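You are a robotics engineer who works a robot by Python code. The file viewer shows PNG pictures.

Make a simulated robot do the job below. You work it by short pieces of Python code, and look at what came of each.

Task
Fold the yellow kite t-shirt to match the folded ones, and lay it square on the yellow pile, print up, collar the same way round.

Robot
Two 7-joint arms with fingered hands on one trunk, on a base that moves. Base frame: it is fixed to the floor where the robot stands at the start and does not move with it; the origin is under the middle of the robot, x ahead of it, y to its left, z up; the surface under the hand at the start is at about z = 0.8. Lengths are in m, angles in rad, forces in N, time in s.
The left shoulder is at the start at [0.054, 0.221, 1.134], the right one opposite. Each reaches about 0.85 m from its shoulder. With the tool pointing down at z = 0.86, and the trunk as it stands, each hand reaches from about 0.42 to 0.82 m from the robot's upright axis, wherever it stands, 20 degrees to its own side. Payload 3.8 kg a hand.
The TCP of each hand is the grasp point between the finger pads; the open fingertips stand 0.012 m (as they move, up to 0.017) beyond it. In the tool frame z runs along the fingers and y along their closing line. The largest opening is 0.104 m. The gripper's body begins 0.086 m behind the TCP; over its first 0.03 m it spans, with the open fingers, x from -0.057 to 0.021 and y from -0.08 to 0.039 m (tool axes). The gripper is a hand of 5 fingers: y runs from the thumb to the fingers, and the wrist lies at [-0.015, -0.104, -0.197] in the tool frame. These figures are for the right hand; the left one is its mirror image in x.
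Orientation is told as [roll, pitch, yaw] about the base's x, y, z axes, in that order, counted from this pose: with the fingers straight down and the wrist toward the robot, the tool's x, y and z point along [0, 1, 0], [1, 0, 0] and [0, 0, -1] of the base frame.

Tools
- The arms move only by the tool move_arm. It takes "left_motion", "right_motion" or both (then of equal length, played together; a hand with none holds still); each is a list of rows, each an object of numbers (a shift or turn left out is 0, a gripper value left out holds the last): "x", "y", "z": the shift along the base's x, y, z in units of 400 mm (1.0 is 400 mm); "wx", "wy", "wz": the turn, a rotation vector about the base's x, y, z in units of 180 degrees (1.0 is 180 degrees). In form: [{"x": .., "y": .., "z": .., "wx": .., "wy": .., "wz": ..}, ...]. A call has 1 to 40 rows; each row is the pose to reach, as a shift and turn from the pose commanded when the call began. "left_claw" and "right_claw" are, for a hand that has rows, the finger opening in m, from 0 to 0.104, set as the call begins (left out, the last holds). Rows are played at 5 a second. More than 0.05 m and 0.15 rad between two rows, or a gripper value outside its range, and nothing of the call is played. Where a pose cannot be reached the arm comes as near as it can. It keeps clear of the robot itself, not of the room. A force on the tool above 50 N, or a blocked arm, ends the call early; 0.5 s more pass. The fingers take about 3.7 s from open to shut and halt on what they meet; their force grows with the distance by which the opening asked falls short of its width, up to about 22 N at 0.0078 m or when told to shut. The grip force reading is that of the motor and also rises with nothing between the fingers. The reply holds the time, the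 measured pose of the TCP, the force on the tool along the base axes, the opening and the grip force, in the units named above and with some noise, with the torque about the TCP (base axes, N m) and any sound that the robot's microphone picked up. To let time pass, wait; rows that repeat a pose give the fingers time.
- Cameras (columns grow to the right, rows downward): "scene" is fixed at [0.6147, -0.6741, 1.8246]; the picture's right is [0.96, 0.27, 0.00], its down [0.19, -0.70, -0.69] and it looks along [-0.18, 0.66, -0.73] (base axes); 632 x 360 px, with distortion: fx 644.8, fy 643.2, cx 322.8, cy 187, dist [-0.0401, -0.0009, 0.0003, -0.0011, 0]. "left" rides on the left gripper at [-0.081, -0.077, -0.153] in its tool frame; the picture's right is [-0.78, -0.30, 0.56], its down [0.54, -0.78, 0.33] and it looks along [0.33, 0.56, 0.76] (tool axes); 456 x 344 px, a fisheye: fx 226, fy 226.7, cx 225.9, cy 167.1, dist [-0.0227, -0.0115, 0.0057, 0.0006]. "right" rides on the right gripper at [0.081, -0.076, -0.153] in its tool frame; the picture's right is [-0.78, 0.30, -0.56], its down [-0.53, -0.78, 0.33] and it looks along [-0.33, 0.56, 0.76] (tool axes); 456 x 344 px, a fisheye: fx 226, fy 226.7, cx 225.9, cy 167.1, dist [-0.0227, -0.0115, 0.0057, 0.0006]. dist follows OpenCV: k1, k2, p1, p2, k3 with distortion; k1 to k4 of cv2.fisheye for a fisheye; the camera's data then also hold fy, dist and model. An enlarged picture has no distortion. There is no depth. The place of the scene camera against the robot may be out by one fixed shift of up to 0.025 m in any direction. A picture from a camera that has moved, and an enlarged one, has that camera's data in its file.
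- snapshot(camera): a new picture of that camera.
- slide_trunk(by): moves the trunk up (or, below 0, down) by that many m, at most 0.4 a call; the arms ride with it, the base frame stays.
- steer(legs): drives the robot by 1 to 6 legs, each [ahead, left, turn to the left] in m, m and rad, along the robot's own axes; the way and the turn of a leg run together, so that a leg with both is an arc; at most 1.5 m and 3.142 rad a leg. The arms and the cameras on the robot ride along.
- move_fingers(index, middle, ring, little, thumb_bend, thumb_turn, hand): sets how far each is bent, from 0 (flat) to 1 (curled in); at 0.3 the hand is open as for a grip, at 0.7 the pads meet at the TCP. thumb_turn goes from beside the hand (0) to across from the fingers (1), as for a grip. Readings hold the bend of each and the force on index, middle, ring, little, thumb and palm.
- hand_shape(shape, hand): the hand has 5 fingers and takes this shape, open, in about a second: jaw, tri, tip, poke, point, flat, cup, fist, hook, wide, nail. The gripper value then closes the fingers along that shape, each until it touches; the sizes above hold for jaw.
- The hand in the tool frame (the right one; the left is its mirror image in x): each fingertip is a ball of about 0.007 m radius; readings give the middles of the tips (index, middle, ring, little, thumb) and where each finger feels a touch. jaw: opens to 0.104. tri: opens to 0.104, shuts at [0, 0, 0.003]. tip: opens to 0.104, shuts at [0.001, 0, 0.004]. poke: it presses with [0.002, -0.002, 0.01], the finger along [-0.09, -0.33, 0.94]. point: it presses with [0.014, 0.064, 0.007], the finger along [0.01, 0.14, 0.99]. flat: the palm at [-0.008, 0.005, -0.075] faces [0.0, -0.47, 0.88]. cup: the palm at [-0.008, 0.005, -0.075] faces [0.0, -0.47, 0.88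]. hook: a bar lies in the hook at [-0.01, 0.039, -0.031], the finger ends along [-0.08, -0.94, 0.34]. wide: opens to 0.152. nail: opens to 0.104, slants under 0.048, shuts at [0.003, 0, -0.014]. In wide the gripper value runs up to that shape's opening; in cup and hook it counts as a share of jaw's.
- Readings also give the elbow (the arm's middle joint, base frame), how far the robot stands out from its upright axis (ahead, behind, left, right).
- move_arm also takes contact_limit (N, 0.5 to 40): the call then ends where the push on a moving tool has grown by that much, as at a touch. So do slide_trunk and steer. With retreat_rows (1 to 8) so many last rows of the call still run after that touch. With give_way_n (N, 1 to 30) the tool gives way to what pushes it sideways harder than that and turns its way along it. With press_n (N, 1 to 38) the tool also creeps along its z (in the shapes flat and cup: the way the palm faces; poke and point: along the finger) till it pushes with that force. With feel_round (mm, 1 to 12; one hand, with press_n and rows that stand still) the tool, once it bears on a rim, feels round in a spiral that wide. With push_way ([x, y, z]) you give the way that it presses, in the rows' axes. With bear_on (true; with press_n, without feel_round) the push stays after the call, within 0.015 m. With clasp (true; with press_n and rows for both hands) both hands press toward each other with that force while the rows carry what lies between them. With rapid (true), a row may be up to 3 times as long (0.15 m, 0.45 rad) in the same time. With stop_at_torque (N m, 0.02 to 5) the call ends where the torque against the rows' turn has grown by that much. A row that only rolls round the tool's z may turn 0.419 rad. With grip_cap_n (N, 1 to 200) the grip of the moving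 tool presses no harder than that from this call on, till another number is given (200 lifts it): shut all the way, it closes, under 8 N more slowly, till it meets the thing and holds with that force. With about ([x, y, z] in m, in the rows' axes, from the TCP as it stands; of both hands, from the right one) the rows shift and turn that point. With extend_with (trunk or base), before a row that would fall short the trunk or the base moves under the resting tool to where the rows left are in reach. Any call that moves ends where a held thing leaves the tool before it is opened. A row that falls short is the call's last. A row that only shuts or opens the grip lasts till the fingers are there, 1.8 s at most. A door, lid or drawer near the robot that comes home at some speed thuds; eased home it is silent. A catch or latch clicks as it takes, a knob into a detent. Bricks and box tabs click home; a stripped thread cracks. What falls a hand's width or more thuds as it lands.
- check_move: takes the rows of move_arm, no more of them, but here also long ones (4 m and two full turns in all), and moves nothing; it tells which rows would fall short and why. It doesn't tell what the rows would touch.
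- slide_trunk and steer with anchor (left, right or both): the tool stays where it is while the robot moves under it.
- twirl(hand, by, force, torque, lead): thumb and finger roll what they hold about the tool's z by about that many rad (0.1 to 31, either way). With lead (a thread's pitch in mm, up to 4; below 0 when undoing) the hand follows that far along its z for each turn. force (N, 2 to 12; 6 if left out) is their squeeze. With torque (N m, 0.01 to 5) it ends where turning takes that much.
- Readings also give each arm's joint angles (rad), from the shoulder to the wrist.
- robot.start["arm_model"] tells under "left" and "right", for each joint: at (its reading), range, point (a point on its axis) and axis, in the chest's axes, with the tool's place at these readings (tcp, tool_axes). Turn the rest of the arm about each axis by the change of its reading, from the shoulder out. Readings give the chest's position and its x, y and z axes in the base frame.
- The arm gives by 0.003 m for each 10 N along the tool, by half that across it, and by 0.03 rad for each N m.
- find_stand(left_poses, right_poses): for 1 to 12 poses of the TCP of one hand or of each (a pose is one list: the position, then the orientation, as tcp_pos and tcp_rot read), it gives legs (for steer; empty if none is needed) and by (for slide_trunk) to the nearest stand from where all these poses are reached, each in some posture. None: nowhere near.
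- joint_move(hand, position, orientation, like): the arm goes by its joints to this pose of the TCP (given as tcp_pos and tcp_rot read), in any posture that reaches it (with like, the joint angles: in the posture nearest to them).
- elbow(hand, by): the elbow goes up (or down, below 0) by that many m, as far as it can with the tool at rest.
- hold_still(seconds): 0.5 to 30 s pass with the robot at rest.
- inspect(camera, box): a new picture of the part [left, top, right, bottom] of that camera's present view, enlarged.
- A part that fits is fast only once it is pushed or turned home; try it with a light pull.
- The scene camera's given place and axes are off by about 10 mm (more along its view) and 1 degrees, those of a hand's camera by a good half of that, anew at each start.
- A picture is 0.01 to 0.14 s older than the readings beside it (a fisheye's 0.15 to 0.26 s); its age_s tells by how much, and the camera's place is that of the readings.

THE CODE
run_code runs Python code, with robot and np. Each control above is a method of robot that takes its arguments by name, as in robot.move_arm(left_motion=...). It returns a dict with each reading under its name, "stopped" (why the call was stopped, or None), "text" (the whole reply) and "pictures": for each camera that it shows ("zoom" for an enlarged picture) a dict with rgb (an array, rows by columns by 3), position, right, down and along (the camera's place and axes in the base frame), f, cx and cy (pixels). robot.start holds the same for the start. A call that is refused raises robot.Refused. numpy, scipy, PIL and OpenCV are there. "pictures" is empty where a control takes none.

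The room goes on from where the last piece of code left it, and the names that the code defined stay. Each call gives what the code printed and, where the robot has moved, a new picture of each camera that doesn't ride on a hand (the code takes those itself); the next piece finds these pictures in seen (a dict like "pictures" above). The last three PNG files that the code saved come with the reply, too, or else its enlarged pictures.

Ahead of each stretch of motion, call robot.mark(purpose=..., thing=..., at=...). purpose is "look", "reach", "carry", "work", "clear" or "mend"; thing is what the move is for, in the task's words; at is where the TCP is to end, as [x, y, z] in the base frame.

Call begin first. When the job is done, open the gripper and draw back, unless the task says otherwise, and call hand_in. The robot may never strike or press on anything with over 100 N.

Request:
begin()

```text
The code runs in /workdir/runs/start0.
time_s: 0.0
left_tcp_pos: [0.5403, 0.2577, 1.1046]
left_tcp_rot: [0.002, 0.009, 0.005]
left_force: [0.0, 0.0, 0.0]
left_torque: [0.0, 0.0, 0.0]
left_finger_gap: 0.1036
left_grasp_force: 0.0
left_shape: jaw
left_bend: [0.3, 0.3, 0.3, 0.3, 0.3, 0.97]
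left_finger forces: [0.0, 0.1, 0.1, 0.1, 0.0, 0.0]
left_fingertips: [[-0.0055, 0.0585, 0.003], [0.0108, 0.0581, 0.0043], [0.0282, 0.0594, 0.0002], [0.0426, 0.0564, -0.0194], [0.0004, -0.0585, 0.0017]]
left_joint angles: [1.525, 0.986, -0.815, 1.85, 1.161, -1.695, 0.67]
left_elbow: [0.2341, 0.453, 1.118]
right_tcp_pos: [0.5548, -0.2638, 1.0302]
right_tcp_rot: [0.0, 0.0, 0.009]
right_force: [0.0, 0.0, 0.0]
right_torque: [0.0, 0.0, 0.0]
right_finger_gap: 0.1036
right_grasp_force: 0.1
right_shape: jaw
right_bend: [0.3, 0.3, 0.3, 0.3, 0.3, 0.97]
right_finger forces: [0.0, 0.0, 0.0, 0.1, 0.0, 0.0]
right_fingertips: [[0.0064, 0.0578, 0.0029], [-0.0112, 0.0581, 0.0034], [-0.0276, 0.0589, 0.0002], [-0.0427, 0.0575, -0.019], [0.0003, -0.0585, 0.0021]]
right_joint angles: [1.335, 1.049, -0.824, 1.895, -2.059, 1.513, -2.473]
right_elbow: [0.214, -0.463, 1.0901]
trunk travel left (down, up): [-0.213, 0.243]
robot x, y, heading: [-0.0004, -0.0029, -0.005]
stands out: [0.63, 0.32, 0.53, 0.54]
chest position: [0.0153, 0.0001, 1.1402]
chest axes: [[0.9879, 0.0, -0.1553], [0.0, 1.0, 0.0], [0.1553, 0.0, 0.9879]]
at 0 s; pictures: scene
```

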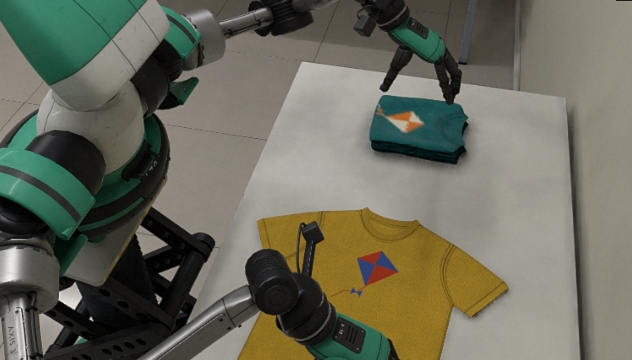

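```python
from PIL import Image
import pickle
def sv(p,name,scale=2):
    im=Image.fromarray(p['rgb']); im=im.resize((im.width*scale,im.height*scale),Image.LANCZOS); im.save(name)
S0=robot.start
print(S0.keys())
print({k:v for k,v in S0['pictures']['scene'].items() if k!='rgb'})
sv(S0['pictures']['scene'],'s0.png')
L0=robot.snapshot(camera='left'); R0=robot.snapshot(camera='right')
print(L0['text']);print(R0['text'])
print({k:v for k,v in L0['pictures']['left'].items() if k!='rgb'})
print({k:v for k,v in R0['pictures']['right'].items() if k!='rgb'})
sv(L0['pictures']['left'],'l0.png');sv(R0['pictures']['right'],'r0.png')
print(S0['arm_model'])
```

```text
dict_keys(['stopped', 'text', 'time_s', 'left_tcp_pos', 'left_tcp_rot', 'left_force', 'left_torque', 'left_finger_gap', 'left_grasp_force', 'left_shape', 'left_bend', 'left_finger forces', 'left_fingertips', 'left_joint angles', 'left_elbow', 'right_tcp_pos', 'right_tcp_rot', 'right_force', 'right_torque', 'right_finger_gap', 'right_grasp_force', 'right_shape', 'right_bend', 'right_finger forces', 'right_fingertips', 'right_joint angles', 'right_elbow', 'trunk travel left (down, up)', 'robot x, y, heading', 'stands out', 'chest position', 'chest axes', 'pictures', 'arm_model'])
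{'position': array([ 0.6147, -0.6741,  1.8246]), 'right': array([0.9634, 0.268 , 0.    ]), 'down': array([ 0.1947, -0.7001, -0.687 ]), 'along': array([-0.1841,  0.6619, -0.7266]), 'f': 644.8, 'cx': 322.8, 'cy': 187.0, 'fy': 643.2, 'dist': array([-0.0401, -0.0009,  0.0003, -0.0011,  0.    ]), 'model': 'radial', 'age_s': 0.106}
taken
taken
{'position': array([0.4657, 0.1751, 1.258 ]), 'right': array([-0.2965, -0.7769, -0.5554]), 'down': array([-0.7825,  0.5311, -0.325 ]), 'along': array([ 0.5475,  0.3383, -0.7654]), 'f': 226.0, 'cx': 225.9, 'cy': 167.1, 'fy': 226.7, 'dist': array([-0.0227, -0.0115,  0.0057,  0.0006]), 'model': 'fisheye', 'age_s': 0.223}
{'position': array([ 0.4779, -0.1831,  1.1829]), 'right': array([ 0.3023, -0.7731,  0.5575]), 'down': array([-0.772 , -0.5417, -0.3324]), 'along': array([ 0.559 , -0.33  , -0.7606]), 'f': 226.0, 'cx': 225.9, 'cy': 167.1, 'fy': 226.7, 'dist': array([-0.0227, -0.0115,  0.0057,  0.0006]), 'model': 'fisheye', 'age_s': 0.179}
{'left': {'at': [1.52489, 0.98681, -0.81437, 1.84935, 1.16134, -1.69402, 0.67021], 'range': [[-1.15192, 2.96706], [-0.40143, 2.56563], [-2.56563, 2.56563], [0.03491, 2.51327], [-2.86234, 2.86234], [-2.00713, 2.00713], [-3.00197, 3.00197]], 'point': [[0.0397, 0.1521, 0.0002], [0.0397, 0.2211, 0.0002], [0.0879, 0.2942, -0.002], [0.2194, 0.4529, 0.0123], [0.2886, 0.4088, 0.0841], [0.3915, 0.2716, 0.2267], [0.4307, 0.2719, 0.1881]], 'axis': [[0.0, -1.0, 0.0], [0.0456, 0.0, 0.999], [-0.5508, -0.8343, 0.0252], [0.5388, -0.3784, -0.7527], [-0.4614, 0.6149, -0.6395], [-0.432, -0.7853, -0.4434], [-0.7122, -0.0045, 0.7019]], 'slides': [False, False, False, False, False, False, False], 'tcp': [0.5238, 0.2575, 0.0469], 'tool_axes': [[-0.005, 1.0, 0.0013], [0.9892, 0.0047, 0.1464], [0.1464, 0.002, -0.9892]]}, 'right': {'at':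 [1.33518, 1.04842, -0.82449, 1.89525, -2.05914, 1.5132, -2.47383], 'range': [[-1.15192, 2.96706], [-0.40143, 2.56563], [-2.56563, 2.56563], [0.03491, 2.51327], [-2.86234, 2.86234], [-2.00713, 2.00713], [-3.00197, 3.00197]], 'point': [[0.0397, -0.1521, 0.0002], [0.0397, -0.2211, 0.0002], [0.0822, -0.297, -0.01], [0.2043, -0.4633, -0.0186], [0.2863, -0.4187, 0.0378], [0.4161, -0.2797, 0.1542], [0.4556, -0.2794, 0.116]], 'axis': [[0.0, -1.0, 0.0], [-0.2332, 0.0, -0.9724], [0.4852, -0.8666, -0.1164], [-0.401, -0.3388, 0.8512], [0.5818, 0.6235, 0.5222], [-0.4368, 0.7812, -0.446], [0.7185, 0.0046, -0.6955]], 'slides': [False, False, False, False, False, False, False], 'tcp': [0.5498, -0.2639, -0.0244], 'tool_axes': [[-0.0078, 1.0, -0.0014], [0.9878, 0.0079, 0.1552], [0.1552, -0.0002, -0.9879]]}}
at 0 s; pictures: s0.png, l0.png, r0.png
```

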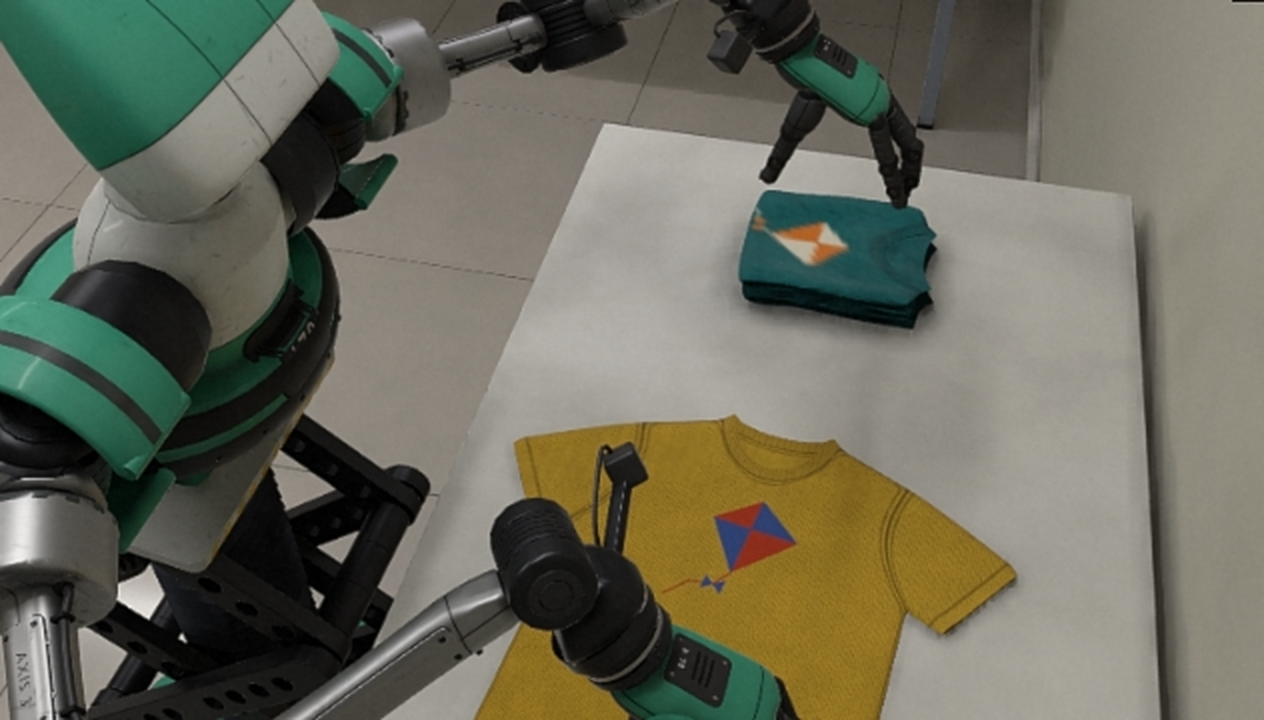

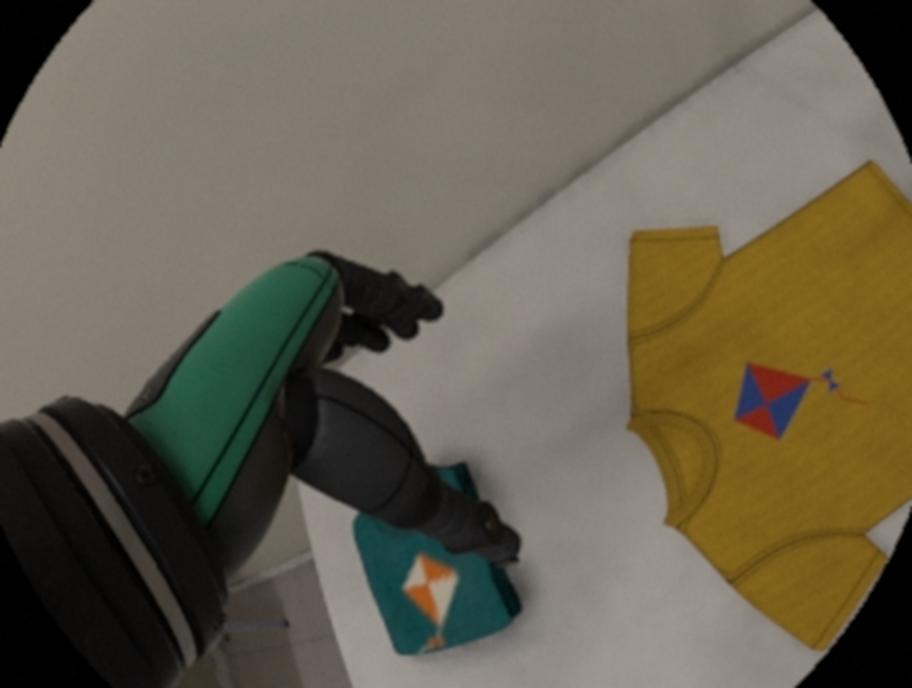

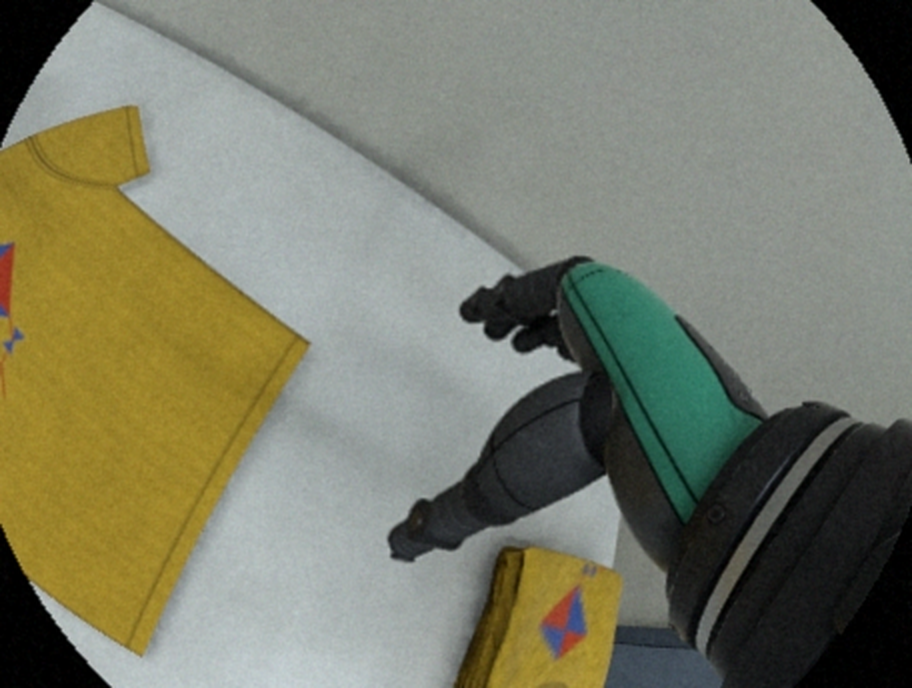

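```python
import cv2
def proj(p,P):
    P=np.asarray(P,float); d=P-p['position']
    x=d@p['right']; y=d@p['down']; z=d@p['along']
    m=p.get('model',None); fy=p.get('fy',p['f'])
    if m=='fisheye':
        r=np.hypot(x,y); th=np.arctan2(r,z); k=p['dist']
        td=th*(1+k[0]*th**2+k[1]*th**4+k[2]*th**6+k[3]*th**8)
        s=td/np.maximum(r,1e-9); u=x*s; v=y*s; bad=th>1.35
    else:
        u=x/z; v=y/z; bad=z<=0
        if m=='radial':
            k1,k2,p1,p2,k3=p['dist']; r2=u*u+v*v; g=1+k1*r2+k2*r2**2+k3*r2**3
            bad=bad|(r2>1.5)
            u,v=u*g+2*p1*u*v+p2*(r2+2*u*u), v*g+p1*(r2+2*v*v)+2*p2*u*v
    U=p['f']*u+p['cx']; V=fy*v+p['cy']
    return np.stack([np.where(bad,-999,U),np.where(bad,-999,V)],-1)
def ray(p,u,v):
    m=p.get('model',None); fy=p.get('fy',p['f'])
    a=(u-p['cx'])/p['f']; b=(v-p['cy'])/fy
    if m=='fisheye':
        td=np.hypot(a,b); th=td; k=p['dist']
        for i in range(30): th=td/(1+k[0]*th**2+k[1]*th**4+k[2]*th**6+k[3]*th**8)
        d=np.array([np.sin(th)*a/max(td,1e-9),np.sin(th)*b/max(td,1e-9),np.cos(th)])
    elif m=='radial':
        q=cv2.undistortPoints(np.array([[[a,b]]],float),np.eye(3),np.array(p['dist']))[0,0]; d=np.array([q[0],q[1],1])
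    else: d=np.array([a,b,1.])
    w=d[0]*p['right']+d[1]*p['down']+d[2]*p['along']; return w/np.linalg.norm(w)
def hit(p,u,v,z=0.8):
    w=ray(p,u,v); return p['position']+w*(z-p['position'][2])/w[2]
def tri(obs):
    A=np.zeros((3,3));b=np.zeros(3)
    for p,u,v in obs:
        w=ray(p,u,v);M=np.eye(3)-np.outer(w,w);A+=M;b+=M@p['position']
    X=np.linalg.solve(A,b)
    return X,[np.linalg.norm(np.cross(X-p['position'],ray(p,u,v))) for p,u,v in obs]
from PIL import ImageDraw
def ortho(p,xr=(0.2,1.1),yr=(-0.9,0.7),z=0.8,res=0.001,name=None,grid=0.1,pts=None):
    # picture: up=+x, left=+y
    xs=np.arange(xr[1],xr[0],-res); ys=np.arange(yr[1],yr[0],-res)
    Y,X=np.meshgrid(ys,xs); P=np.stack([X,Y,np.full_like(X,z)],-1)
    uv=proj(p,P).astype(np.float32)
    im=cv2.remap(p['rgb'],uv[...,0],uv[...,1],cv2.INTER_CUBIC)
    I=Image.fromarray(im)
    if grid:
        d=ImageDraw.Draw(I,'RGBA')
        for x in np.arange(np.ceil(xr[0]/grid-1e-6)*grid,xr[1],grid):
            r=(xr[1]-x)/res; d.line([(0,r),(I.width,r)],fill=(0,255,255,70)); d.text((2,r-11),f'{x:.2f}',fill=(255,0,0,255))
        for y in np.arange(np.ceil(yr[0]/grid-1e-6)*grid,yr[1],grid):
            c=(yr[1]-y)/res; d.line([(c,0),(c,I.height)],fill=(0,255,255,70)); d.text((c+2,2),f'{y:.2f}',fill=(255,0,0,255))
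    if pts is not None:
        d=ImageDraw.Draw(I,'RGBA')
        for q in pts:
            c=(yr[1]-q[1])/res; r=(xr[1]-q[0])/res; d.ellipse([c-3,r-3,c+3,r+3],outline=(255,0,255,255))
    if name: I.save(name)
    return I
ps=S0['pictures']['scene']; pl=L0['pictures']['left']; pr=R0['pictures']['right']
ortho(ps,name='a.png',res=0.00125);ortho(pl,name='b.png',res=0.00125);ortho(pr,name='c.png',res=0.00125)
```

```text
at 0 s; pictures: a.png, b.png, c.png
```

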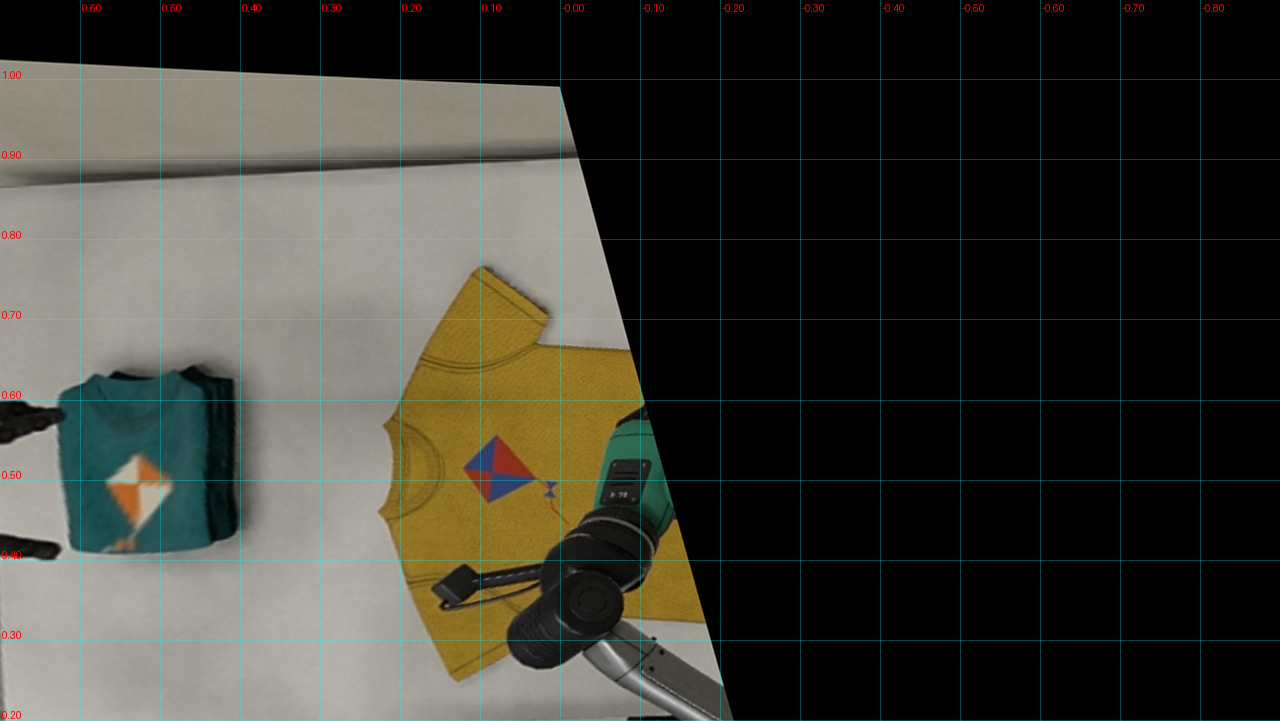

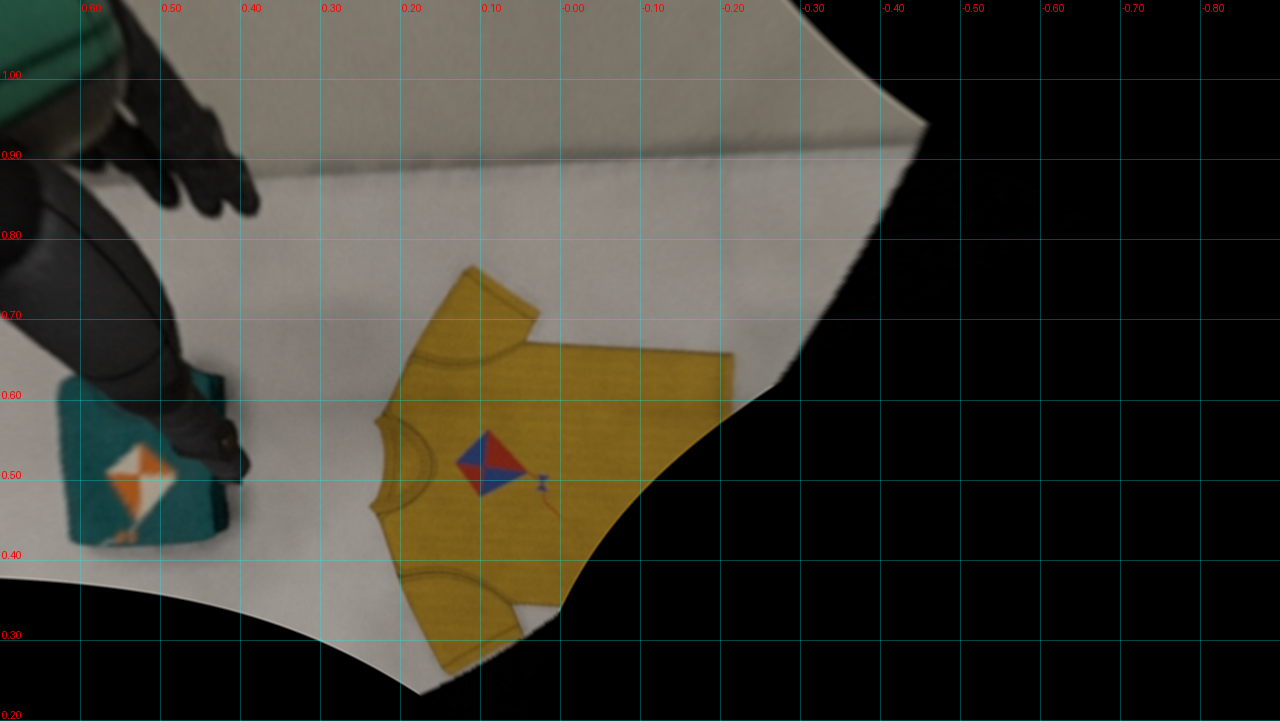

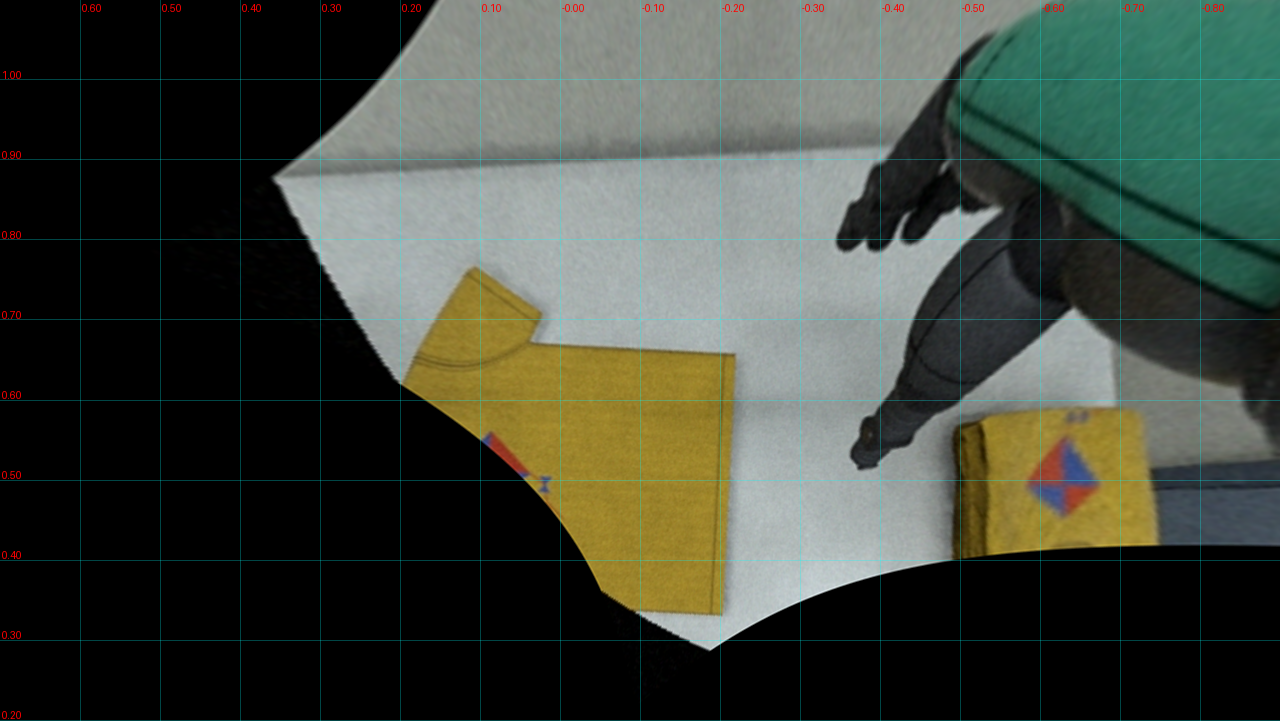

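```python
z1=robot.inspect(camera='scene',box=[355,80,485,180])
z2=robot.inspect(camera='right',box=[210,254,330,344])
z3=robot.inspect(camera='left',box=[160,220,280,340])
for i,z in enumerate([z1,z2,z3]):
    p=z['pictures']['zoom']; print(p['rgb'].shape,{k:v for k,v in p.items() if k!='rgb'}); sv(p,f'z{i}.png',2 if p['rgb'].shape[1]<600 else 1)
```

```text
(357, 632, 3) {'position': array([ 0.6147, -0.6741,  1.8246]), 'right': array([0.9634, 0.268 , 0.    ]), 'down': array([ 0.1947, -0.7001, -0.687 ]), 'along': array([-0.1841,  0.6619, -0.7266]), 'f': 2288.8, 'cx': -30.6, 'cy': 382.4, 'age_s': 0.106}
(456, 456, 3) {'position': array([ 0.4779, -0.1831,  1.1829]), 'right': array([ 0.3023, -0.7731,  0.5575]), 'down': array([-0.772 , -0.5417, -0.3324]), 'along': array([ 0.559 , -0.33  , -0.7606]), 'f': 591.1, 'cx': 54.0, 'cy': -232.4, 'age_s': 0.179}
(456, 456, 3) {'position': array([0.4657, 0.1751, 1.258 ]), 'right': array([-0.2965, -0.7769, -0.5554]), 'down': array([-0.7825,  0.5311, -0.325 ]), 'along': array([ 0.5475,  0.3383, -0.7654]), 'f': 578.2, 'cx': 249.5, 'cy': -137.9, 'age_s': 0.223}
at 0 s; pictures: z0.png, z1.png, z2.png
```

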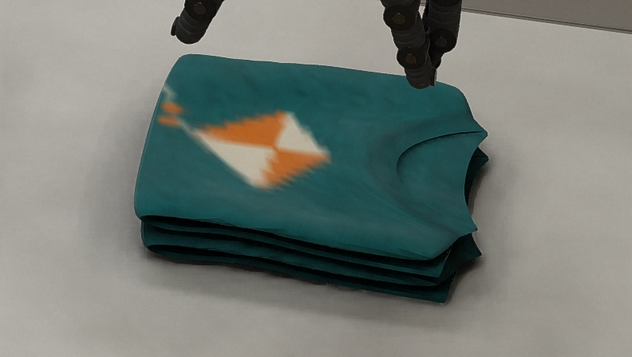

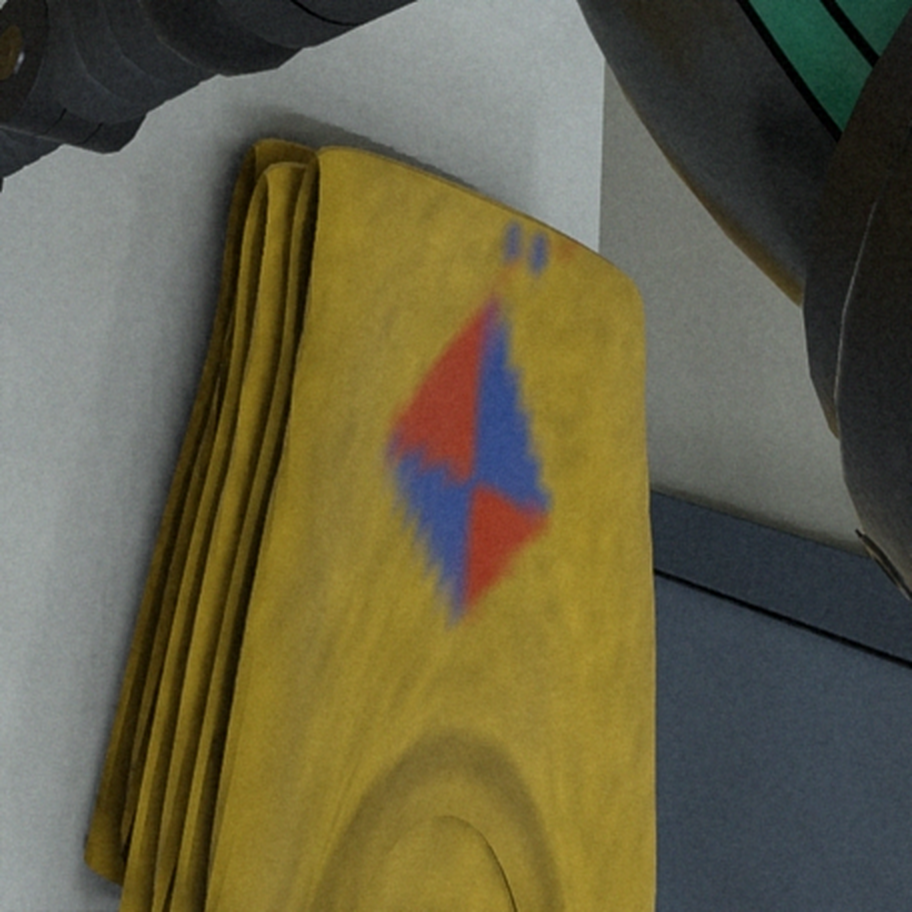

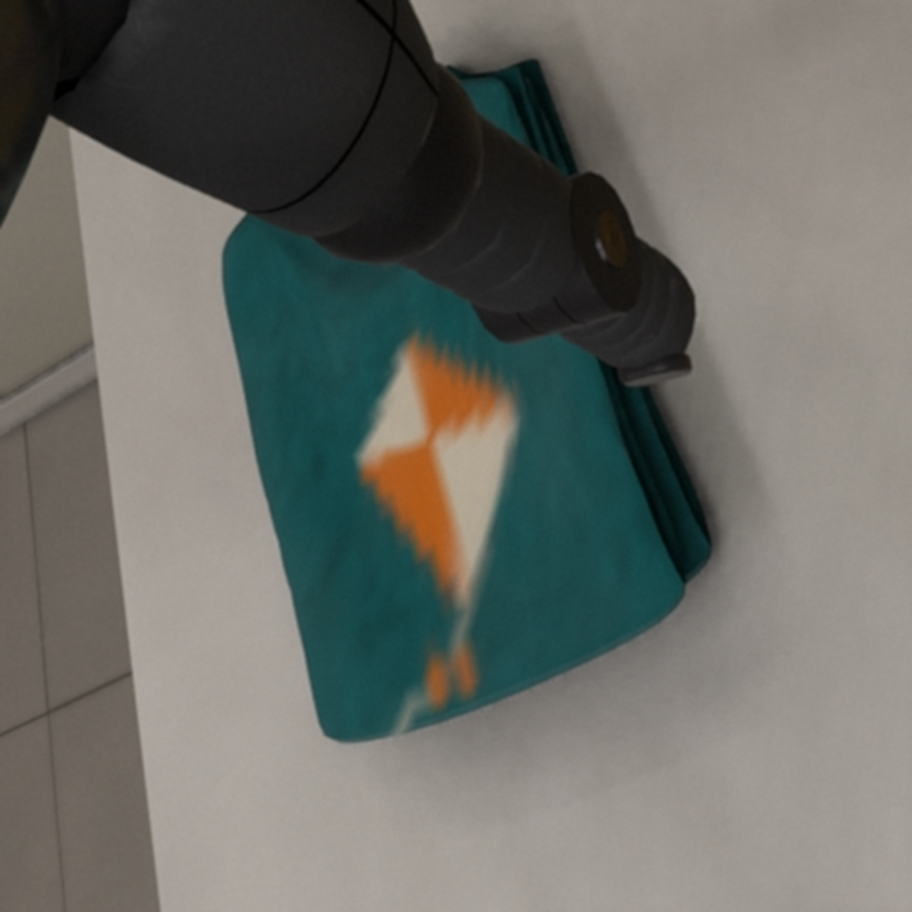

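```python
z1=robot.inspect(camera='scene',box=[335,195,445,257])
z2=robot.inspect(camera='scene',box=[420,255,530,325])
z3=robot.inspect(camera='right',box=[90,140,180,230])
for i,z in enumerate([z1,z2,z3]):
    p=z['pictures']['zoom']; sv(p,f'z{i}.png',2)
```

```text
at 0 s; pictures: z0.png, z1.png, z2.png
```

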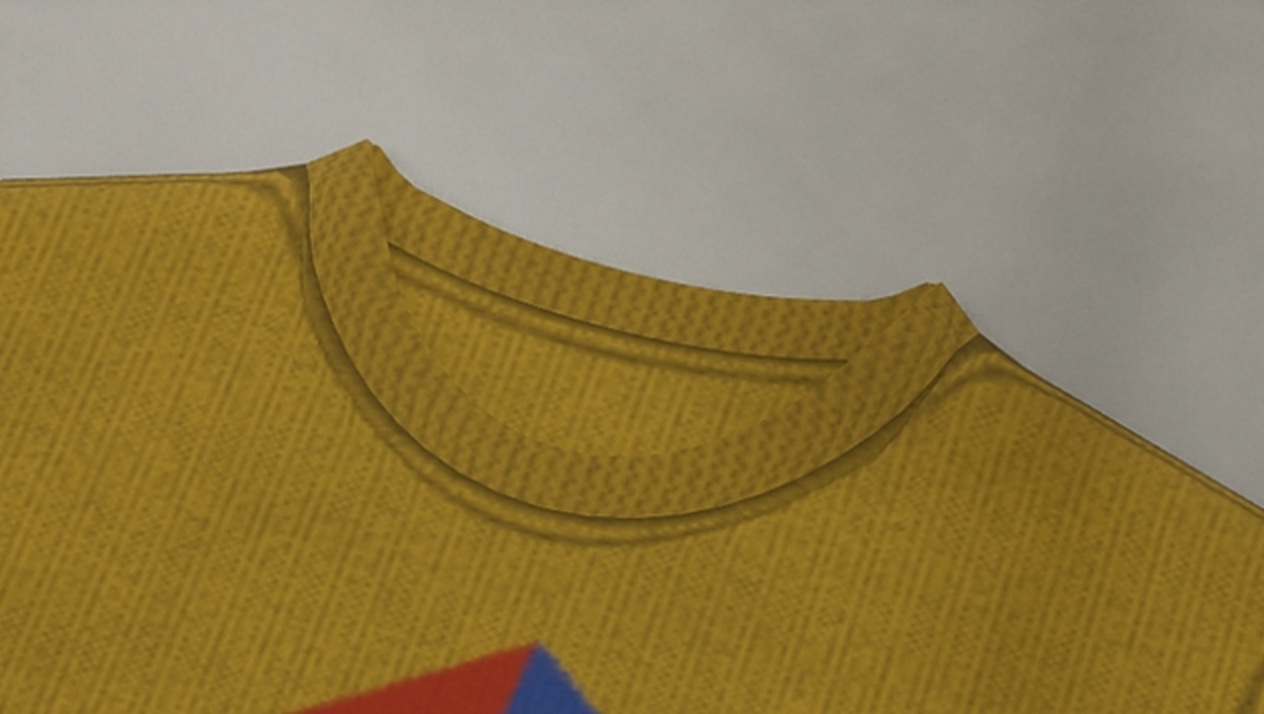

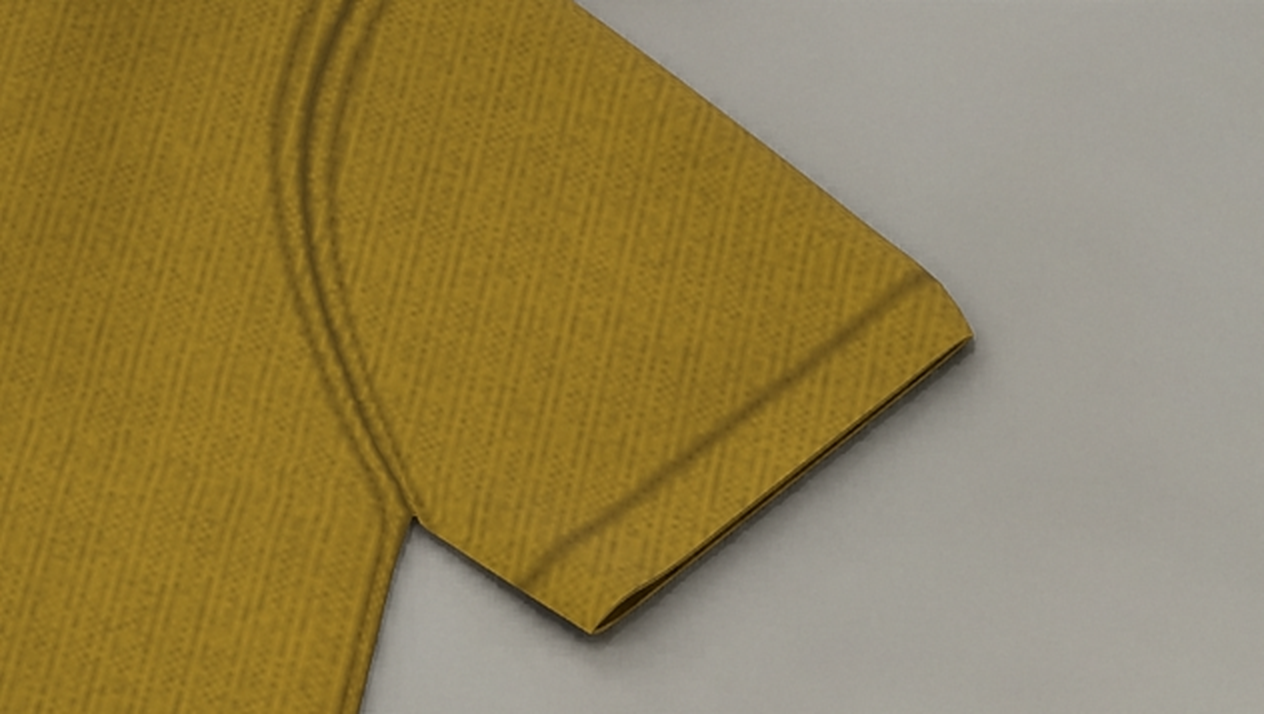

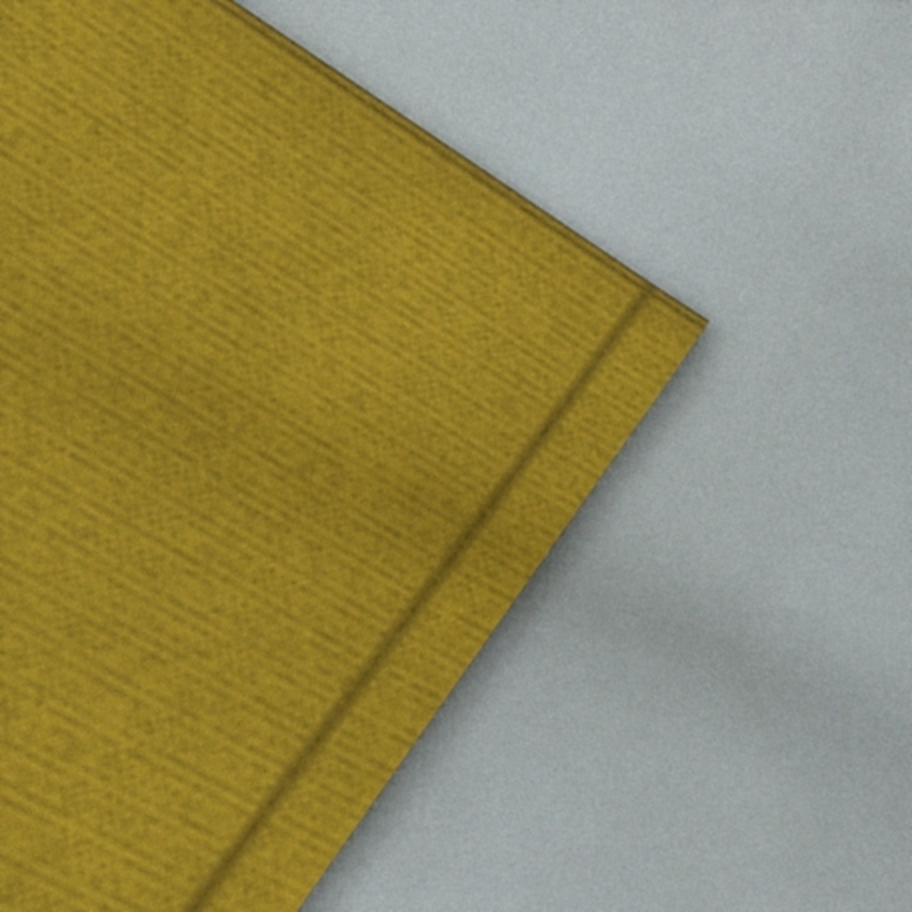

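```python
# shirt key points (pixel coords from 2x pictures)
def H(p,u,v,z=0.803,s=2): return hit(p,(u+.5)/s-.5,(v+.5)/s-.5,z).round(4)
print('L: far sleeve top',H(pl,633,232),'far sleeve low',H(pl,717,227),'far pit',H(pl,723,259),'far hem',H(pl,871,161),'collar far',H(pl,628,427),'collar near',H(pl,667,523),'near sleeve top',H(pl,819,650),'near sl low',H(pl,887,560),'near pit',H(pl,866,534))
print('R: far sleeve top',H(pr,137,105),'low',H(pr,151,171),'pit',H(pr,120,187),'far hem',H(pr,311,343),'near hem',H(pr,141,657))
print('S: collar near',H(ps,734,415),'collar far',H(ps,833,440),'far pit',H(ps,908,613),'far sl top',H(ps,1016,577),'low',H(ps,943,634),'near sl top',H(ps,514,442))
print('table corners S',H(ps,604,124,0.8),H(ps,1131,195,0.8),H(ps,384,640,0.8),H(ps,1160,715,0.8))
# teal top: kite centre
zs=robot.inspect(camera='scene',box=[355,80,485,180])['pictures']['zoom']
zl=robot.inspect(camera='left',box=[160,220,280,340])['pictures']['zoom']
zr=robot.inspect(camera='right',box=[210,254,330,344])['pictures']['zoom']
print(tri([(zs,274,149),(zl,430/2,439/2)]))
print(tri([(ps,753/2,531/2),(pl,766/2,403/2)]))
for z in (0.83,0.84,0.85):
    print(z,'teal top',[hit(zs,u,v,z).round(3) for u,v in [(135,213),(183,55),(462,88),(440,259),(487,134),(477,230),(274,149)]])
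    print(z,'yel top',[hit(zr,u/2,v/2,z).round(3) for u,v in [(320,150),(640,290),(657,900),(208,900),(472,485),(495,297),(458,622),(443,816)]])
print('yel bottom',[hit(zr,u/2,v/2,0.8).round(3) for u,v in [(252,150),(85,858)]])
print('teal bottom',[hit(zs,u,v,0.8).round(3) for u,v in [(147,250),(445,303)]])
print('table right edge',[H(pr,u,v,0.8) for u,v in [(620,515),(617,560)]])
ortho(zr,xr=(0.3,0.65),yr=(-0.75,-0.42),z=0.84,res=0.0004,name='a.png',grid=0.05)
ortho(zs,xr=(0.35,0.7),yr=(0.33,0.68),z=0.84,res=0.0004,name='b.png',grid=0.05)
```

```text
L: far sleeve top [0.7659 0.1119 0.803 ] far sleeve low [0.7076 0.0267 0.803 ] far pit [0.6712 0.0462 0.803 ] far hem [ 0.6549 -0.2119  0.803 ] collar far [0.5731 0.2304 0.803 ] collar near [0.4658 0.2355 0.803 ] near sleeve top [0.2604 0.1419 0.803 ] near sl low [0.3049 0.048  0.803 ] near pit [0.344  0.0596 0.803 ]
R: far sleeve top [0.7662 0.1059 0.803 ] low [0.7087 0.0206 0.803 ] pit [0.6734 0.0331 0.803 ] far hem [ 0.6569 -0.2191  0.803 ] near hem [ 0.3318 -0.2019  0.803 ]
S: collar near [0.4614 0.2245 0.803 ] collar far [0.5686 0.218  0.803 ] far pit [0.6727 0.027  0.803 ] far sl top [0.767  0.0946 0.803 ] low [0.7069 0.0128 0.803 ] near sl top [0.2496 0.1265 0.803 ]
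table corners S [0.1763 0.6913 0.8   ] [0.8646 0.7278 0.8   ] [ 0.2136 -0.1287  0.8   ] [ 0.9029 -0.0182  0.8   ]
(array([0.50118602, 0.51010674, 0.81617862]), [np.float64(0.0036138236619746894), np.float64(0.0036138236619748165)])
(array([0.51529006, 0.09174966, 0.78890288]), [np.float64(0.002888565158090169), np.float64(0.0028885651580902337)])
0.83 teal top [array([0.425, 0.405, 0.83 ]), array([0.422, 0.572, 0.83 ]), array([0.612, 0.588, 0.83 ]), array([0.62 , 0.415, 0.83 ]), array([0.634, 0.544, 0.83 ]), array([0.639, 0.448, 0.83 ]), array([0.5  , 0.491, 0.83 ])]
0.83 yel top [array([ 0.568, -0.501,  0.83 ]), array([ 0.577, -0.684,  0.83 ]), array([ 0.401, -0.707,  0.83 ]), array([ 0.379, -0.511,  0.83 ]), array([ 0.491, -0.597,  0.83 ]), array([ 0.549, -0.598,  0.83 ]), array([ 0.454, -0.597,  0.83 ]), array([ 0.408, -0.599,  0.83 ])]
0.84 teal top [array([0.427, 0.394, 0.84 ]), array([0.423, 0.559, 0.84 ]), array([0.612, 0.575, 0.84 ]), array([0.62 , 0.404, 0.84 ]), array([0.634, 0.532, 0.84 ]), array([0.639, 0.436, 0.84 ]), array([0.501, 0.479, 0.84 ])]
0.84 yel top [array([ 0.565, -0.492,  0.84 ]), array([ 0.574, -0.669,  0.84 ]), array([ 0.404, -0.692,  0.84 ]), array([ 0.382, -0.502,  0.84 ]), array([ 0.491, -0.585,  0.84 ]), array([ 0.547, -0.587,  0.84 ]), array([ 0.455, -0.585,  0.84 ]), array([ 0.41 , -0.588,  0.84 ])]
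0.85 teal top [array([0.429, 0.383, 0.85 ]), array([0.425, 0.547, 0.85 ]), array([0.612, 0.562, 0.85 ]), array([0.62 , 0.393, 0.85 ]), array([0.634, 0.519, 0.85 ]), array([0.638, 0.425, 0.85 ]), array([0.502, 0.467, 0.85 ])]
0.85 yel top [array([ 0.562, -0.483,  0.85 ]), array([ 0.571, -0.655,  0.85 ]), array([ 0.406, -0.677,  0.85 ]), array([ 0.385, -0.493,  0.85 ]), array([ 0.49 , -0.573,  0.85 ]), array([ 0.545, -0.575,  0.85 ]), array([ 0.455, -0.574,  0.85 ]), array([ 0.412, -0.576,  0.85 ])]
yel bottom [array([ 0.564, -0.495,  0.8  ]), array([ 0.374, -0.492,  0.8  ])]
teal bottom [array([0.435, 0.405, 0.8  ]), array([0.628, 0.408, 0.8  ])]
table right edge [array([ 0.6704, -0.6887,  0.8   ]), array([ 0.6064, -0.7024,  0.8   ])]
at 0 s; pictures: a.png, b.png
```

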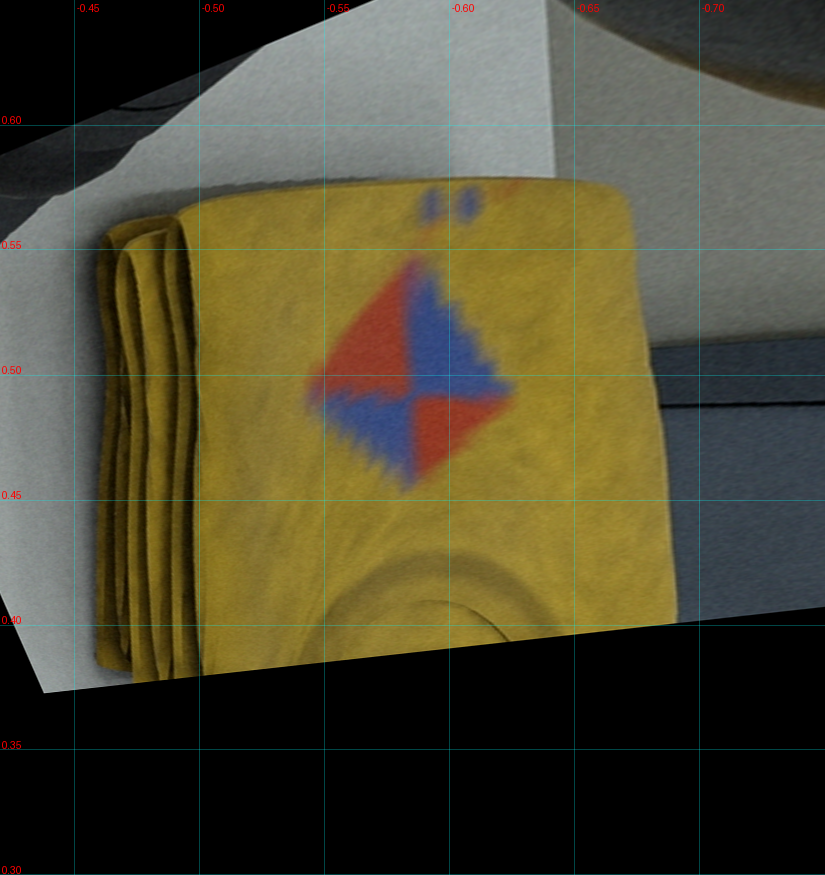

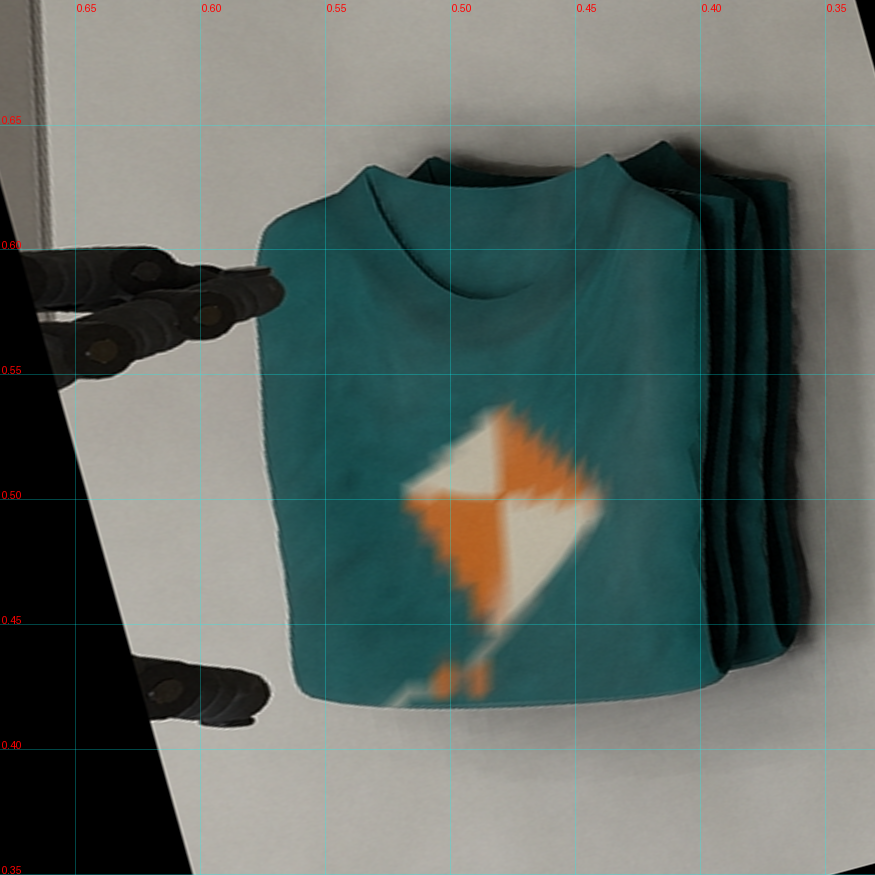

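```python
from scipy.spatial.transform import Rotation as Rot, Slerp
from scipy.interpolate import PchipInterpolator, CubicSpline
last=S0
def RR(e): return Rot.from_euler('xyz',e)
def cur(h,r=None):
    r=r or last; return np.r_[r[h+'_tcp_pos'],r[h+'_tcp_rot']]
def torows(h,poses,start=None):
    s=cur(h) if start is None else np.asarray(start,float); out=[]
    for p in poses:
        p=np.asarray(p,float); d=(p[:3]-s[:3])/0.4; w=(RR(p[3:])*RR(s[3:]).inv()).as_rotvec()/np.pi
        out.append(dict(x=float(d[0]),y=float(d[1]),z=float(d[2]),wx=float(w[0]),wy=float(w[1]),wz=float(w[2])))
    return out
def plan(ways,step=0.03,rstep=0.1,n=None,ease=True):
    # ways: {hand:[pose,...]} same count; smooth path from the present pose
    W={h:np.array([cur(h)]+[list(p) for p in w],float) for h,w in ways.items()}
    seg=np.max([np.maximum(np.linalg.norm(np.diff(w[:,:3],axis=0),axis=1)/step,np.linalg.norm(np.diff(w[:,3:],axis=0),axis=1)/rstep) for w in W.values()],axis=0)+1e-3
    T=np.r_[0,np.cumsum(seg)]
    if n is None: n=int(np.ceil(T[-1]))+(2 if ease else 0)
    v=np.ones(n)
    if ease and n>=5: v[0]=v[-1]=0.35; v[1]=v[-2]=0.75
    t=np.cumsum(v)/v.sum()*T[-1]
    return {h:PchipInterpolator(T,w)(t) for h,w in W.items()}
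def brief(r):
    print('t',r['time_s'],'stopped',r['stopped'])
    for h in('left','right'):
        print(h,r[h+'_tcp_pos'],r[h+'_tcp_rot'],'F',r[h+'_force'],'gap',r[h+'_finger_gap'],'gf',r[h+'_grasp_force'],'ff',r[h+'_finger forces'])
    extra=[l for l in r['text'].split('\n') if not any(l.startswith(k) for k in('left_','right_','time_s','trunk travel','robot x','stands out','chest'))]
    if extra: print(extra)
def go(ways,step=0.03,rstep=0.1,n=None,ease=True,hold=0,show=True,**kw):
    global last
    P=plan(ways,step,rstep,n,ease)
    a={h+'_motion':torows(h,list(p)+[p[-1]]*hold) for h,p in P.items()}
    last=robot.move_arm(**a,**kw)
    if show: brief(last)
    return last
def still(hands,n,show=True,**kw):
    global last
    last=robot.move_arm(**{h+'_motion':[dict(x=0.)]*n for h in hands},**kw)
    if show: brief(last)
    return last
def chk(ways):
    r=robot.check_move(**{h+'_motion':torows(h,w) for h,w in ways.items()}); print(r['text']); return r
def snap(*cams):
    return [robot.snapshot(camera=c)['pictures'][c] for c in cams]
O=np.array([0.494,-0.209]); ev=np.array([0.0576,0.9983]); eu=np.array([0.9983,-0.0576]); YW=-0.058
A=O+0.09*eu+0.385*ev; B=O+0.09*eu+0.035*ev; print(A,B)
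def two(x,z,pitch,yaw=0):
    return [x,0.175,z,0,pitch,yaw],[x,-0.175,z,0,pitch,yaw]
seq=[([*A,0.88,0,0,YW],[*B,0.88,0,0,YW]),([*A,0.812,0,0,YW],[*B,0.812,0,0,YW]),two(0.66,1.0,-0.3),two(0.78,1.17,-0.6),two(0.62,1.0,-0.6),two(0.50,0.87,-0.6),two(0.45,0.825,-0.6),two(0.42,0.86,-0.6)]
chk({'left':[s[0] for s in seq],'right':[s[1] for s in seq]})
```

```text
[0.606023  0.1701615] [ 0.585863  -0.1792435]
left hand would fall short: row 8 (row 8: joint 4 at its end (1 is at the shoulder); short by 0.01 m and 0.0 rad; the last pose is in reach with the trunk moved by 0.05 m; with extend_with the robot looks for a place from which the rows are in reach)
right hand would fall short: row 6, 7, 8 (row 6: joint 3, 5 at its end (1 is at the shoulder); short by 0.156 m and 0.017 rad; the last pose is in reach with the trunk moved by 0.05 m; with extend_with the robot looks for a place from which the rows are in reach)
left fingertips at the last pose, as now bent (base frame): [[0.469, 0.169, 0.891], [0.471, 0.186, 0.89], [0.469, 0.202, 0.894], [0.456, 0.218, 0.908], [0.372, 0.175, 0.825]]
right fingertips at the last pose, as now bent (base frame): [[0.469, -0.169, 0.891], [0.471, -0.186, 0.89], [0.468, -0.203, 0.894], [0.456, -0.218, 0.908], [0.372, -0.175, 0.825]]
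at 0 s; pictures: scene
```

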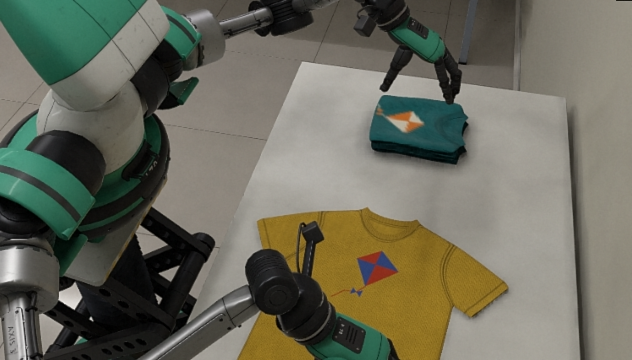

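```python
def short(r): return ' | '.join(l[:230] for l in r['text'].split('\n') if 'fingertips' not in l)
def chk(ways):
    r=robot.check_move(**{h+'_motion':torows(h,w) for h,w in ways.items()}); print(short(r)); return r
for pit,xe in [(-0.6,0.5),(-0.45,0.47),(-0.3,0.46),(-0.15,0.45),(0,0.45)]:
    seq=[([*A,0.88,0,0,YW],[*B,0.88,0,0,YW]),([*A,0.812,0,0,YW],[*B,0.812,0,0,YW]),two(0.66,1.0,-0.3),two(0.78,1.17,-0.5),two(0.62,1.0,pit),two(xe+0.05,0.87,pit),two(xe,0.825,pit),two(xe-0.03,0.86,pit)]
    print(pit,xe);chk({'left':[s[0] for s in seq],'right':[s[1] for s in seq]})
AM=S0['arm_model']
def fk(h,q,r=None):
    r=r or last; m=AM[h]; Rm=np.eye(3); t=np.zeros(3); pts=[]
    for i in range(7):
        a=np.array(m['axis'][i]);p=np.array(m['point'][i]); Ri=Rot.from_rotvec(a/np.linalg.norm(a)*(q[i]-m['at'][i])).as_matrix()
        pts.append(Rm@p+t); t=t+Rm@(p-Ri@p); Rm=Rm@Ri
    C=np.array(r['chest axes']).T; c=np.array(r['chest position'])
    return c+C@(Rm@np.array(m['tcp'])+t), C@Rm@np.array(m['tool_axes']).T, [c+C@p for p in pts]
for h in('left','right'):
    p,Rm,pts=fk(h,S0[h+'_joint angles']); print(p.round(3),Rm.round(2),np.round(pts,3))
```

```text
-0.6 0.5
right hand would fall short: row 6, 7, 8 (row 6: joint 3, 5 at its end (1 is at the shoulder); short by 0.125 m and 0.017 rad; another posture of the arm reaches the last pose; with extend_with the robot looks for a place from whi
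-0.45 0.47
right hand would fall short: row 6, 7, 8 (row 6: joint 3, 5 at its end (1 is at the shoulder); short by 0.052 m and 0.017 rad; another posture of the arm reaches the last pose; with extend_with the robot looks for a place from whi
-0.3 0.46
left hand would fall short: row 8 (row 8: joint 4 at its end (1 is at the shoulder); short by 0.003 m and 0.0 rad; the last pose is in reach with the trunk moved by 0.05 m; with extend_with the robot looks for a place from which t | right hand would fall short: row 7, 8 (row 7: joint 5 at its end (1 is at the shoulder); short by 0.052 m and 0.0 rad; the last pose is in reach with the trunk moved by 0.05 m; with extend_with the robot looks for a place from whi
-0.15 0.45
every row is in reach
0 0.45
every row is in reach
[0.54  0.257 1.105] [[-0.    1.   -0.01]
 [ 1.    0.    0.  ]
 [ 0.   -0.01 -1.  ]] [[0.055 0.152 1.134]
 [0.055 0.221 1.134]
 [0.102 0.294 1.125]
 [0.234 0.453 1.118]
 [0.314 0.409 1.178]
 [0.437 0.271 1.303]
 [0.47  0.272 1.259]]
[ 0.555 -0.264  1.031] [[-0.01  1.    0.  ]
 [ 1.    0.01  0.  ]
 [ 0.    0.   -1.  ]] [[ 0.055 -0.152  1.134]
 [ 0.055 -0.221  1.134]
 [ 0.095 -0.297  1.118]
 [ 0.214 -0.463  1.09 ]
 [ 0.304 -0.419  1.133]
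 [ 0.45  -0.28   1.228]
 [ 0.483 -0.28   1.184]]
at 0 s; pictures: scene
```

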